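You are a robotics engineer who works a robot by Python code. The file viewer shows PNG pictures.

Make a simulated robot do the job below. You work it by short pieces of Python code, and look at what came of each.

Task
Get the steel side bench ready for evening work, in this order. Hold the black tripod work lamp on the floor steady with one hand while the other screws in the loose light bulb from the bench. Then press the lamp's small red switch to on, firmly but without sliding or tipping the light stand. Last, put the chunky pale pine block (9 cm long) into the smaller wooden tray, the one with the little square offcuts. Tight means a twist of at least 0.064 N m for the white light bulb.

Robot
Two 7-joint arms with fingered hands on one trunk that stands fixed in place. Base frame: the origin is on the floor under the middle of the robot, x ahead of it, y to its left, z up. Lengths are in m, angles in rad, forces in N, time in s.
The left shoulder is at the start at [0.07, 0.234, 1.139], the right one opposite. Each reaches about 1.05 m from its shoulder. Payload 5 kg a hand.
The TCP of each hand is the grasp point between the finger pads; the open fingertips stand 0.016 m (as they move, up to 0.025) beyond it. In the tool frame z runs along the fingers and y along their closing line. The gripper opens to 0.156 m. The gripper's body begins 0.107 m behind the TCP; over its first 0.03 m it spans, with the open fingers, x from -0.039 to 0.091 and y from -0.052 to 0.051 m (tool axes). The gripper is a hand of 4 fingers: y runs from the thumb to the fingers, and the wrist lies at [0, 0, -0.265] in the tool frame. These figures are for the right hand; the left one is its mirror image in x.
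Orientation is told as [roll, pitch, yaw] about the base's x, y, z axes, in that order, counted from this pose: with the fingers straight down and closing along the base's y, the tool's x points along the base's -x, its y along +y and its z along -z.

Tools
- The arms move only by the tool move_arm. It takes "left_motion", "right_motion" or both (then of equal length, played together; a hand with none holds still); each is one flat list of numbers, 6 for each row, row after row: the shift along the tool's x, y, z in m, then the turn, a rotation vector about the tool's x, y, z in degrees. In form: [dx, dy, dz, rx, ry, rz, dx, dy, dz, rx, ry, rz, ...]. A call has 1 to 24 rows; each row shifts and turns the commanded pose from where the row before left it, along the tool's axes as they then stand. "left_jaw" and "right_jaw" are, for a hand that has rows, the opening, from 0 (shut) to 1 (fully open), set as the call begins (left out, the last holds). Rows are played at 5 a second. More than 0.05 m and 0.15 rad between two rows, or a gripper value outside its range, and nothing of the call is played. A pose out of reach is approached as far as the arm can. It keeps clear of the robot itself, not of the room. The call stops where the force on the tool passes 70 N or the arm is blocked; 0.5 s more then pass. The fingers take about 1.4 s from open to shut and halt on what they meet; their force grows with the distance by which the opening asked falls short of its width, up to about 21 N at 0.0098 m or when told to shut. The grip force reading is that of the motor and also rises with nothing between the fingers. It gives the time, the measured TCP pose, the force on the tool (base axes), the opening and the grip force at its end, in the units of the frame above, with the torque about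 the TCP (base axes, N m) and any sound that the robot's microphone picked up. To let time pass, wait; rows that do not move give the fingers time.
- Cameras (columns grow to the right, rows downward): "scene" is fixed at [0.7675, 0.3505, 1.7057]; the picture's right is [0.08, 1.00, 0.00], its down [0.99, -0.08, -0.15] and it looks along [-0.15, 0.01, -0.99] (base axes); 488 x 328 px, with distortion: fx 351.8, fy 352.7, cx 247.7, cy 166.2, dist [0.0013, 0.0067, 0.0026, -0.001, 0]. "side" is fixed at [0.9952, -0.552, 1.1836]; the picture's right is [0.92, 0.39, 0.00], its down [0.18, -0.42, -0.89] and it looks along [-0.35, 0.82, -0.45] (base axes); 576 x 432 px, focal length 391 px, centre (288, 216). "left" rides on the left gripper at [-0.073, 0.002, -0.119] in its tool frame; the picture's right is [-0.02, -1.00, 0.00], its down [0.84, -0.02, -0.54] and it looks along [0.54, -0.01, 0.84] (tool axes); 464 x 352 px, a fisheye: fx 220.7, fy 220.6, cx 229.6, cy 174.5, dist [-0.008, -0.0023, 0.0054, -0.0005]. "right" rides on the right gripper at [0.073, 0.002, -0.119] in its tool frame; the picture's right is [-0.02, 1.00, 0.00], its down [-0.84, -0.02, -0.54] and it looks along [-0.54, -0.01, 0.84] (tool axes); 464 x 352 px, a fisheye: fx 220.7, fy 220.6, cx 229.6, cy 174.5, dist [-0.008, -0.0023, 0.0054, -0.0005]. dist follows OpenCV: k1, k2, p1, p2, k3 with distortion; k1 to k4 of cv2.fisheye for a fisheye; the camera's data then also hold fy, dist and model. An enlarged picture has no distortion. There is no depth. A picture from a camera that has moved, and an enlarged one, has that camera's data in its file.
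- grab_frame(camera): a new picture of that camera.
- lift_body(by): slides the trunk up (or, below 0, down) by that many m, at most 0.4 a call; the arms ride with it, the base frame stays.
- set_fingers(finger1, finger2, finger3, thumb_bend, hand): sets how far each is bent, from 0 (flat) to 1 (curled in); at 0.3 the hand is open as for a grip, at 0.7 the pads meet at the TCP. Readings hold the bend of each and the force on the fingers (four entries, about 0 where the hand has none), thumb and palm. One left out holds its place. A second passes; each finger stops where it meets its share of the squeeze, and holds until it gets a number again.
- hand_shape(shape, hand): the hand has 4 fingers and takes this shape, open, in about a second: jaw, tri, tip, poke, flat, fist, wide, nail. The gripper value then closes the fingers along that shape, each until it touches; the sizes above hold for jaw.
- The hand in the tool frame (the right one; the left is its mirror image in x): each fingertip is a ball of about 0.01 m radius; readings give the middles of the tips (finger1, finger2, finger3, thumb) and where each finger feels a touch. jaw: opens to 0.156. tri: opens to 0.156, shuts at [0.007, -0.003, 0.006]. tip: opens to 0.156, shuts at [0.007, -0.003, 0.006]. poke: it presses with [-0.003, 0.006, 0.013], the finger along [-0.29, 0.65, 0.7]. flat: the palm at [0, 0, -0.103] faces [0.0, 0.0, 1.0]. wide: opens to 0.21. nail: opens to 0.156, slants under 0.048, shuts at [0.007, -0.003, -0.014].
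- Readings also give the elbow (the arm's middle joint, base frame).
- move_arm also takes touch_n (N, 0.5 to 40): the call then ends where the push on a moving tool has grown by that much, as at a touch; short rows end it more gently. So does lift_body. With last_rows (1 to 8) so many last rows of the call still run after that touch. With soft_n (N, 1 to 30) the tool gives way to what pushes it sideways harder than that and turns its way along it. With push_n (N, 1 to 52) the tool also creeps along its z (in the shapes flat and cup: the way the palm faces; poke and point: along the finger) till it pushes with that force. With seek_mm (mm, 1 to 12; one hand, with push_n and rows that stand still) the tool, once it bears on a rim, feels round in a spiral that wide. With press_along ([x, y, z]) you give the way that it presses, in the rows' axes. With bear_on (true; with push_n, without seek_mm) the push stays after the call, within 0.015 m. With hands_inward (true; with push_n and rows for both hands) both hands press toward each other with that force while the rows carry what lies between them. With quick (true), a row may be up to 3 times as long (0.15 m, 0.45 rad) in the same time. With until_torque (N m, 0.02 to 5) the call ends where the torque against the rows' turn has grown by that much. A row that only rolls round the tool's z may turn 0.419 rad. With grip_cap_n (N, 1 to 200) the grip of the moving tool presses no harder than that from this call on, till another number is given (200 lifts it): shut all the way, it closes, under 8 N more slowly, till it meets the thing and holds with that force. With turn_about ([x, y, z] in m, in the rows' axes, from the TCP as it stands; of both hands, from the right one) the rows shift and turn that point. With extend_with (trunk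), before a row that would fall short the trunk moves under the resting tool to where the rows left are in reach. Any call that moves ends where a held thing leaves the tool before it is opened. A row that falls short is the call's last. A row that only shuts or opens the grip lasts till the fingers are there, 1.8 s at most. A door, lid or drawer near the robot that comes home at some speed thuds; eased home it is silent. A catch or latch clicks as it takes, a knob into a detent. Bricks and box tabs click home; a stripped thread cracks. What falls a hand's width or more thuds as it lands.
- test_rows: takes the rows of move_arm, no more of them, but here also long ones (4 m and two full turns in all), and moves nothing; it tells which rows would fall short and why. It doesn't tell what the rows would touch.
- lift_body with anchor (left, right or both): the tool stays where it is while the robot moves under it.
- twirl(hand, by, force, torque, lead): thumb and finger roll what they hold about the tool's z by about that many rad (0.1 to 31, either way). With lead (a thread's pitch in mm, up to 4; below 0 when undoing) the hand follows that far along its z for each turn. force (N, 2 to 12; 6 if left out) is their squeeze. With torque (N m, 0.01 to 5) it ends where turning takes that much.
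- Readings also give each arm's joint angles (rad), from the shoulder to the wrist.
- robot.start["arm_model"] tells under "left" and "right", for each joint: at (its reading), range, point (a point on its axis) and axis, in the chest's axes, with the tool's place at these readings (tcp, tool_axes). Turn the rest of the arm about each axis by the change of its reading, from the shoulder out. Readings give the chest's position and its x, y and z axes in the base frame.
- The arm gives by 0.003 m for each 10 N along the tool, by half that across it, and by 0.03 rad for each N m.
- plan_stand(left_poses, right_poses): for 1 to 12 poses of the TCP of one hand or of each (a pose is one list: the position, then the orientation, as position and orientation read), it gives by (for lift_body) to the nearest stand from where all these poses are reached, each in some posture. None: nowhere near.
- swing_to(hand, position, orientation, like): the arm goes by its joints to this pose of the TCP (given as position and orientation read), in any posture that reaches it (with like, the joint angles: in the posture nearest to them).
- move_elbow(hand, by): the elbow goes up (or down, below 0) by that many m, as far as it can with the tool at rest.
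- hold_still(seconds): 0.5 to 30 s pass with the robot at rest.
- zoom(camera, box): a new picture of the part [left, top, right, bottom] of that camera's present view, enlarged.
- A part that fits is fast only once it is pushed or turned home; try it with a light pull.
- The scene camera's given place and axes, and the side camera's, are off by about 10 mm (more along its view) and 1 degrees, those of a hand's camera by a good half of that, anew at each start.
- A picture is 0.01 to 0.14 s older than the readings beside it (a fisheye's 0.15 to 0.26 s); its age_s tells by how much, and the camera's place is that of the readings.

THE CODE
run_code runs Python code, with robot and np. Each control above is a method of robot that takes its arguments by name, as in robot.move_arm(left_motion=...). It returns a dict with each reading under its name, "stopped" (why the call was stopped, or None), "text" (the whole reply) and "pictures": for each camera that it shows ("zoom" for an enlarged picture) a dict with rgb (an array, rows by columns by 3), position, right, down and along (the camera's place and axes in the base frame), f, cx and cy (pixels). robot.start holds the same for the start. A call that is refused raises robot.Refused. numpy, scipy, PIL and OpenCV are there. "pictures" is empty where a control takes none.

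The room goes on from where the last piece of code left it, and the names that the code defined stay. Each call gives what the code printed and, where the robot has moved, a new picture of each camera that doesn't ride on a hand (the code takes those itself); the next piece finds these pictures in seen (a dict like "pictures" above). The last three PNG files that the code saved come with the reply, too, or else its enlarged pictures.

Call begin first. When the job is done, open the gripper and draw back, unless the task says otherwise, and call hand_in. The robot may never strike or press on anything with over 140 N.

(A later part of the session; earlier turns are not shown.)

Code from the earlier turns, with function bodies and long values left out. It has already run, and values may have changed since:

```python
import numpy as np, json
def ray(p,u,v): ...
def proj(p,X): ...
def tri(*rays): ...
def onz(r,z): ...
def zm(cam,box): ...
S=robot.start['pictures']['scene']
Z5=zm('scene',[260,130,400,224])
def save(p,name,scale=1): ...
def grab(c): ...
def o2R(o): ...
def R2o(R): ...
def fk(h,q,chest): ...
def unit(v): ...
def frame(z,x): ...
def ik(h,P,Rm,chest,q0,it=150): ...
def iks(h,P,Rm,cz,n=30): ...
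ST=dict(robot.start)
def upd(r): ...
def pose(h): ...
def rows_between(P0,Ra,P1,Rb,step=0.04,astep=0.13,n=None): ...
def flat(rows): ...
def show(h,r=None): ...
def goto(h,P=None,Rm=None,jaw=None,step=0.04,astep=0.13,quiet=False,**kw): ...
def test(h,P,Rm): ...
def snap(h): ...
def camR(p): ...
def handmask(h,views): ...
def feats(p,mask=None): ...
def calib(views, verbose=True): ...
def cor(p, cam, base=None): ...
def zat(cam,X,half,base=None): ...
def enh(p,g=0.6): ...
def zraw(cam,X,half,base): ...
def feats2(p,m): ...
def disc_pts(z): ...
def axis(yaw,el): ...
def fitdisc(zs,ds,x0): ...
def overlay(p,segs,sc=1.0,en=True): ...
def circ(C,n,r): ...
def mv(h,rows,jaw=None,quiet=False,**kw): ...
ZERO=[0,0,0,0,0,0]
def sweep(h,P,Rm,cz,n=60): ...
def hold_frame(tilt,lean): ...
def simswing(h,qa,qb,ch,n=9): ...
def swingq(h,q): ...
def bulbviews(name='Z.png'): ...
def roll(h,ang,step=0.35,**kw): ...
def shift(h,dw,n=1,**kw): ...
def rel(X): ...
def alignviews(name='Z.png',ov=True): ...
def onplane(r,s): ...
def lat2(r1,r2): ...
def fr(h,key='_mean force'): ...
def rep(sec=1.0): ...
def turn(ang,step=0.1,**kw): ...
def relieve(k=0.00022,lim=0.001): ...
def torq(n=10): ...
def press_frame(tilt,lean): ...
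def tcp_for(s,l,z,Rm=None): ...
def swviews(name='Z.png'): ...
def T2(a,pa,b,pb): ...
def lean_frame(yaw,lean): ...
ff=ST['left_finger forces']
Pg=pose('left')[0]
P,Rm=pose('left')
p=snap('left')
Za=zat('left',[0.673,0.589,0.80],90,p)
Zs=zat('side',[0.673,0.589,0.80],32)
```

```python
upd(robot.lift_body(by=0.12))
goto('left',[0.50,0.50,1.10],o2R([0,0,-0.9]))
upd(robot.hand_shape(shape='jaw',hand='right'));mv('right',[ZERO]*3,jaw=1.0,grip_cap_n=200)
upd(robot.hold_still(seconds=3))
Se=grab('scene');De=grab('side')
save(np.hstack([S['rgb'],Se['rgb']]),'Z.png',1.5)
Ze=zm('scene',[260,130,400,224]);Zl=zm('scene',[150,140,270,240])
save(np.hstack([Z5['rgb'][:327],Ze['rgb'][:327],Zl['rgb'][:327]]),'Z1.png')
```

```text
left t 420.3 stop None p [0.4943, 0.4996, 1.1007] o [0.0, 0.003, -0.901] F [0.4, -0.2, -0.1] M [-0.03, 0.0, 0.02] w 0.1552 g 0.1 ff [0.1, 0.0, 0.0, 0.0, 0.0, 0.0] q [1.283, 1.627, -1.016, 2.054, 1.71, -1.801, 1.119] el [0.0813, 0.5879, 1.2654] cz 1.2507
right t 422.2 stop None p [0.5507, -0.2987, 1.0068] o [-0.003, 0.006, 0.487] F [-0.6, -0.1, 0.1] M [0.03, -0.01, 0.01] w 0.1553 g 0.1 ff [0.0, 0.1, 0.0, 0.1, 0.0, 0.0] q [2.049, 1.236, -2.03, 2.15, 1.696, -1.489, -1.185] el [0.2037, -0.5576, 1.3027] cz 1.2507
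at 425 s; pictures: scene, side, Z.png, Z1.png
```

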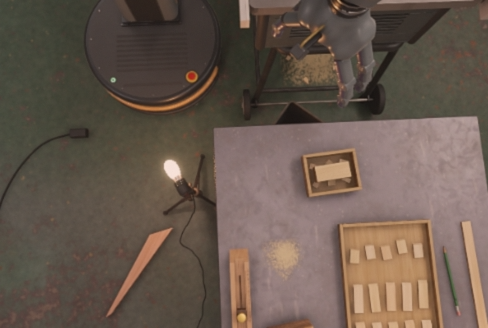

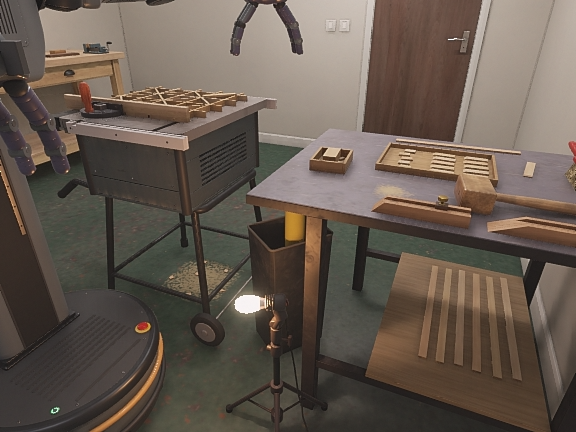

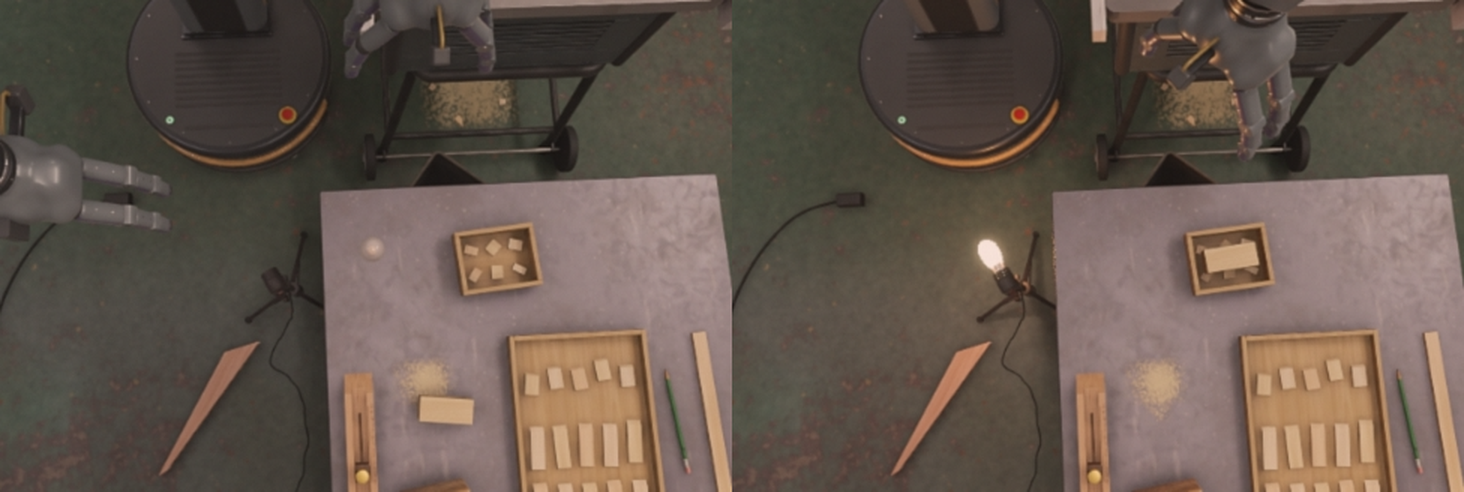

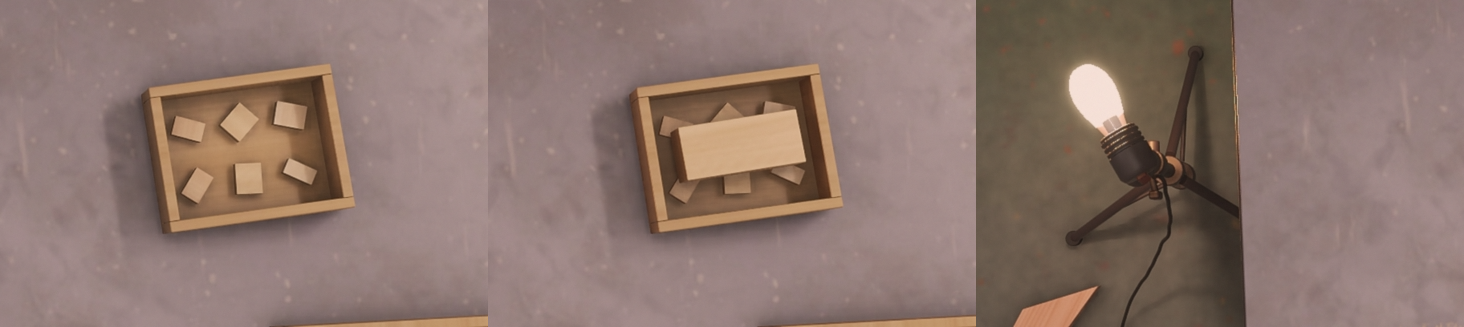

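Request:
hand_in()

```text
Handed in.
```

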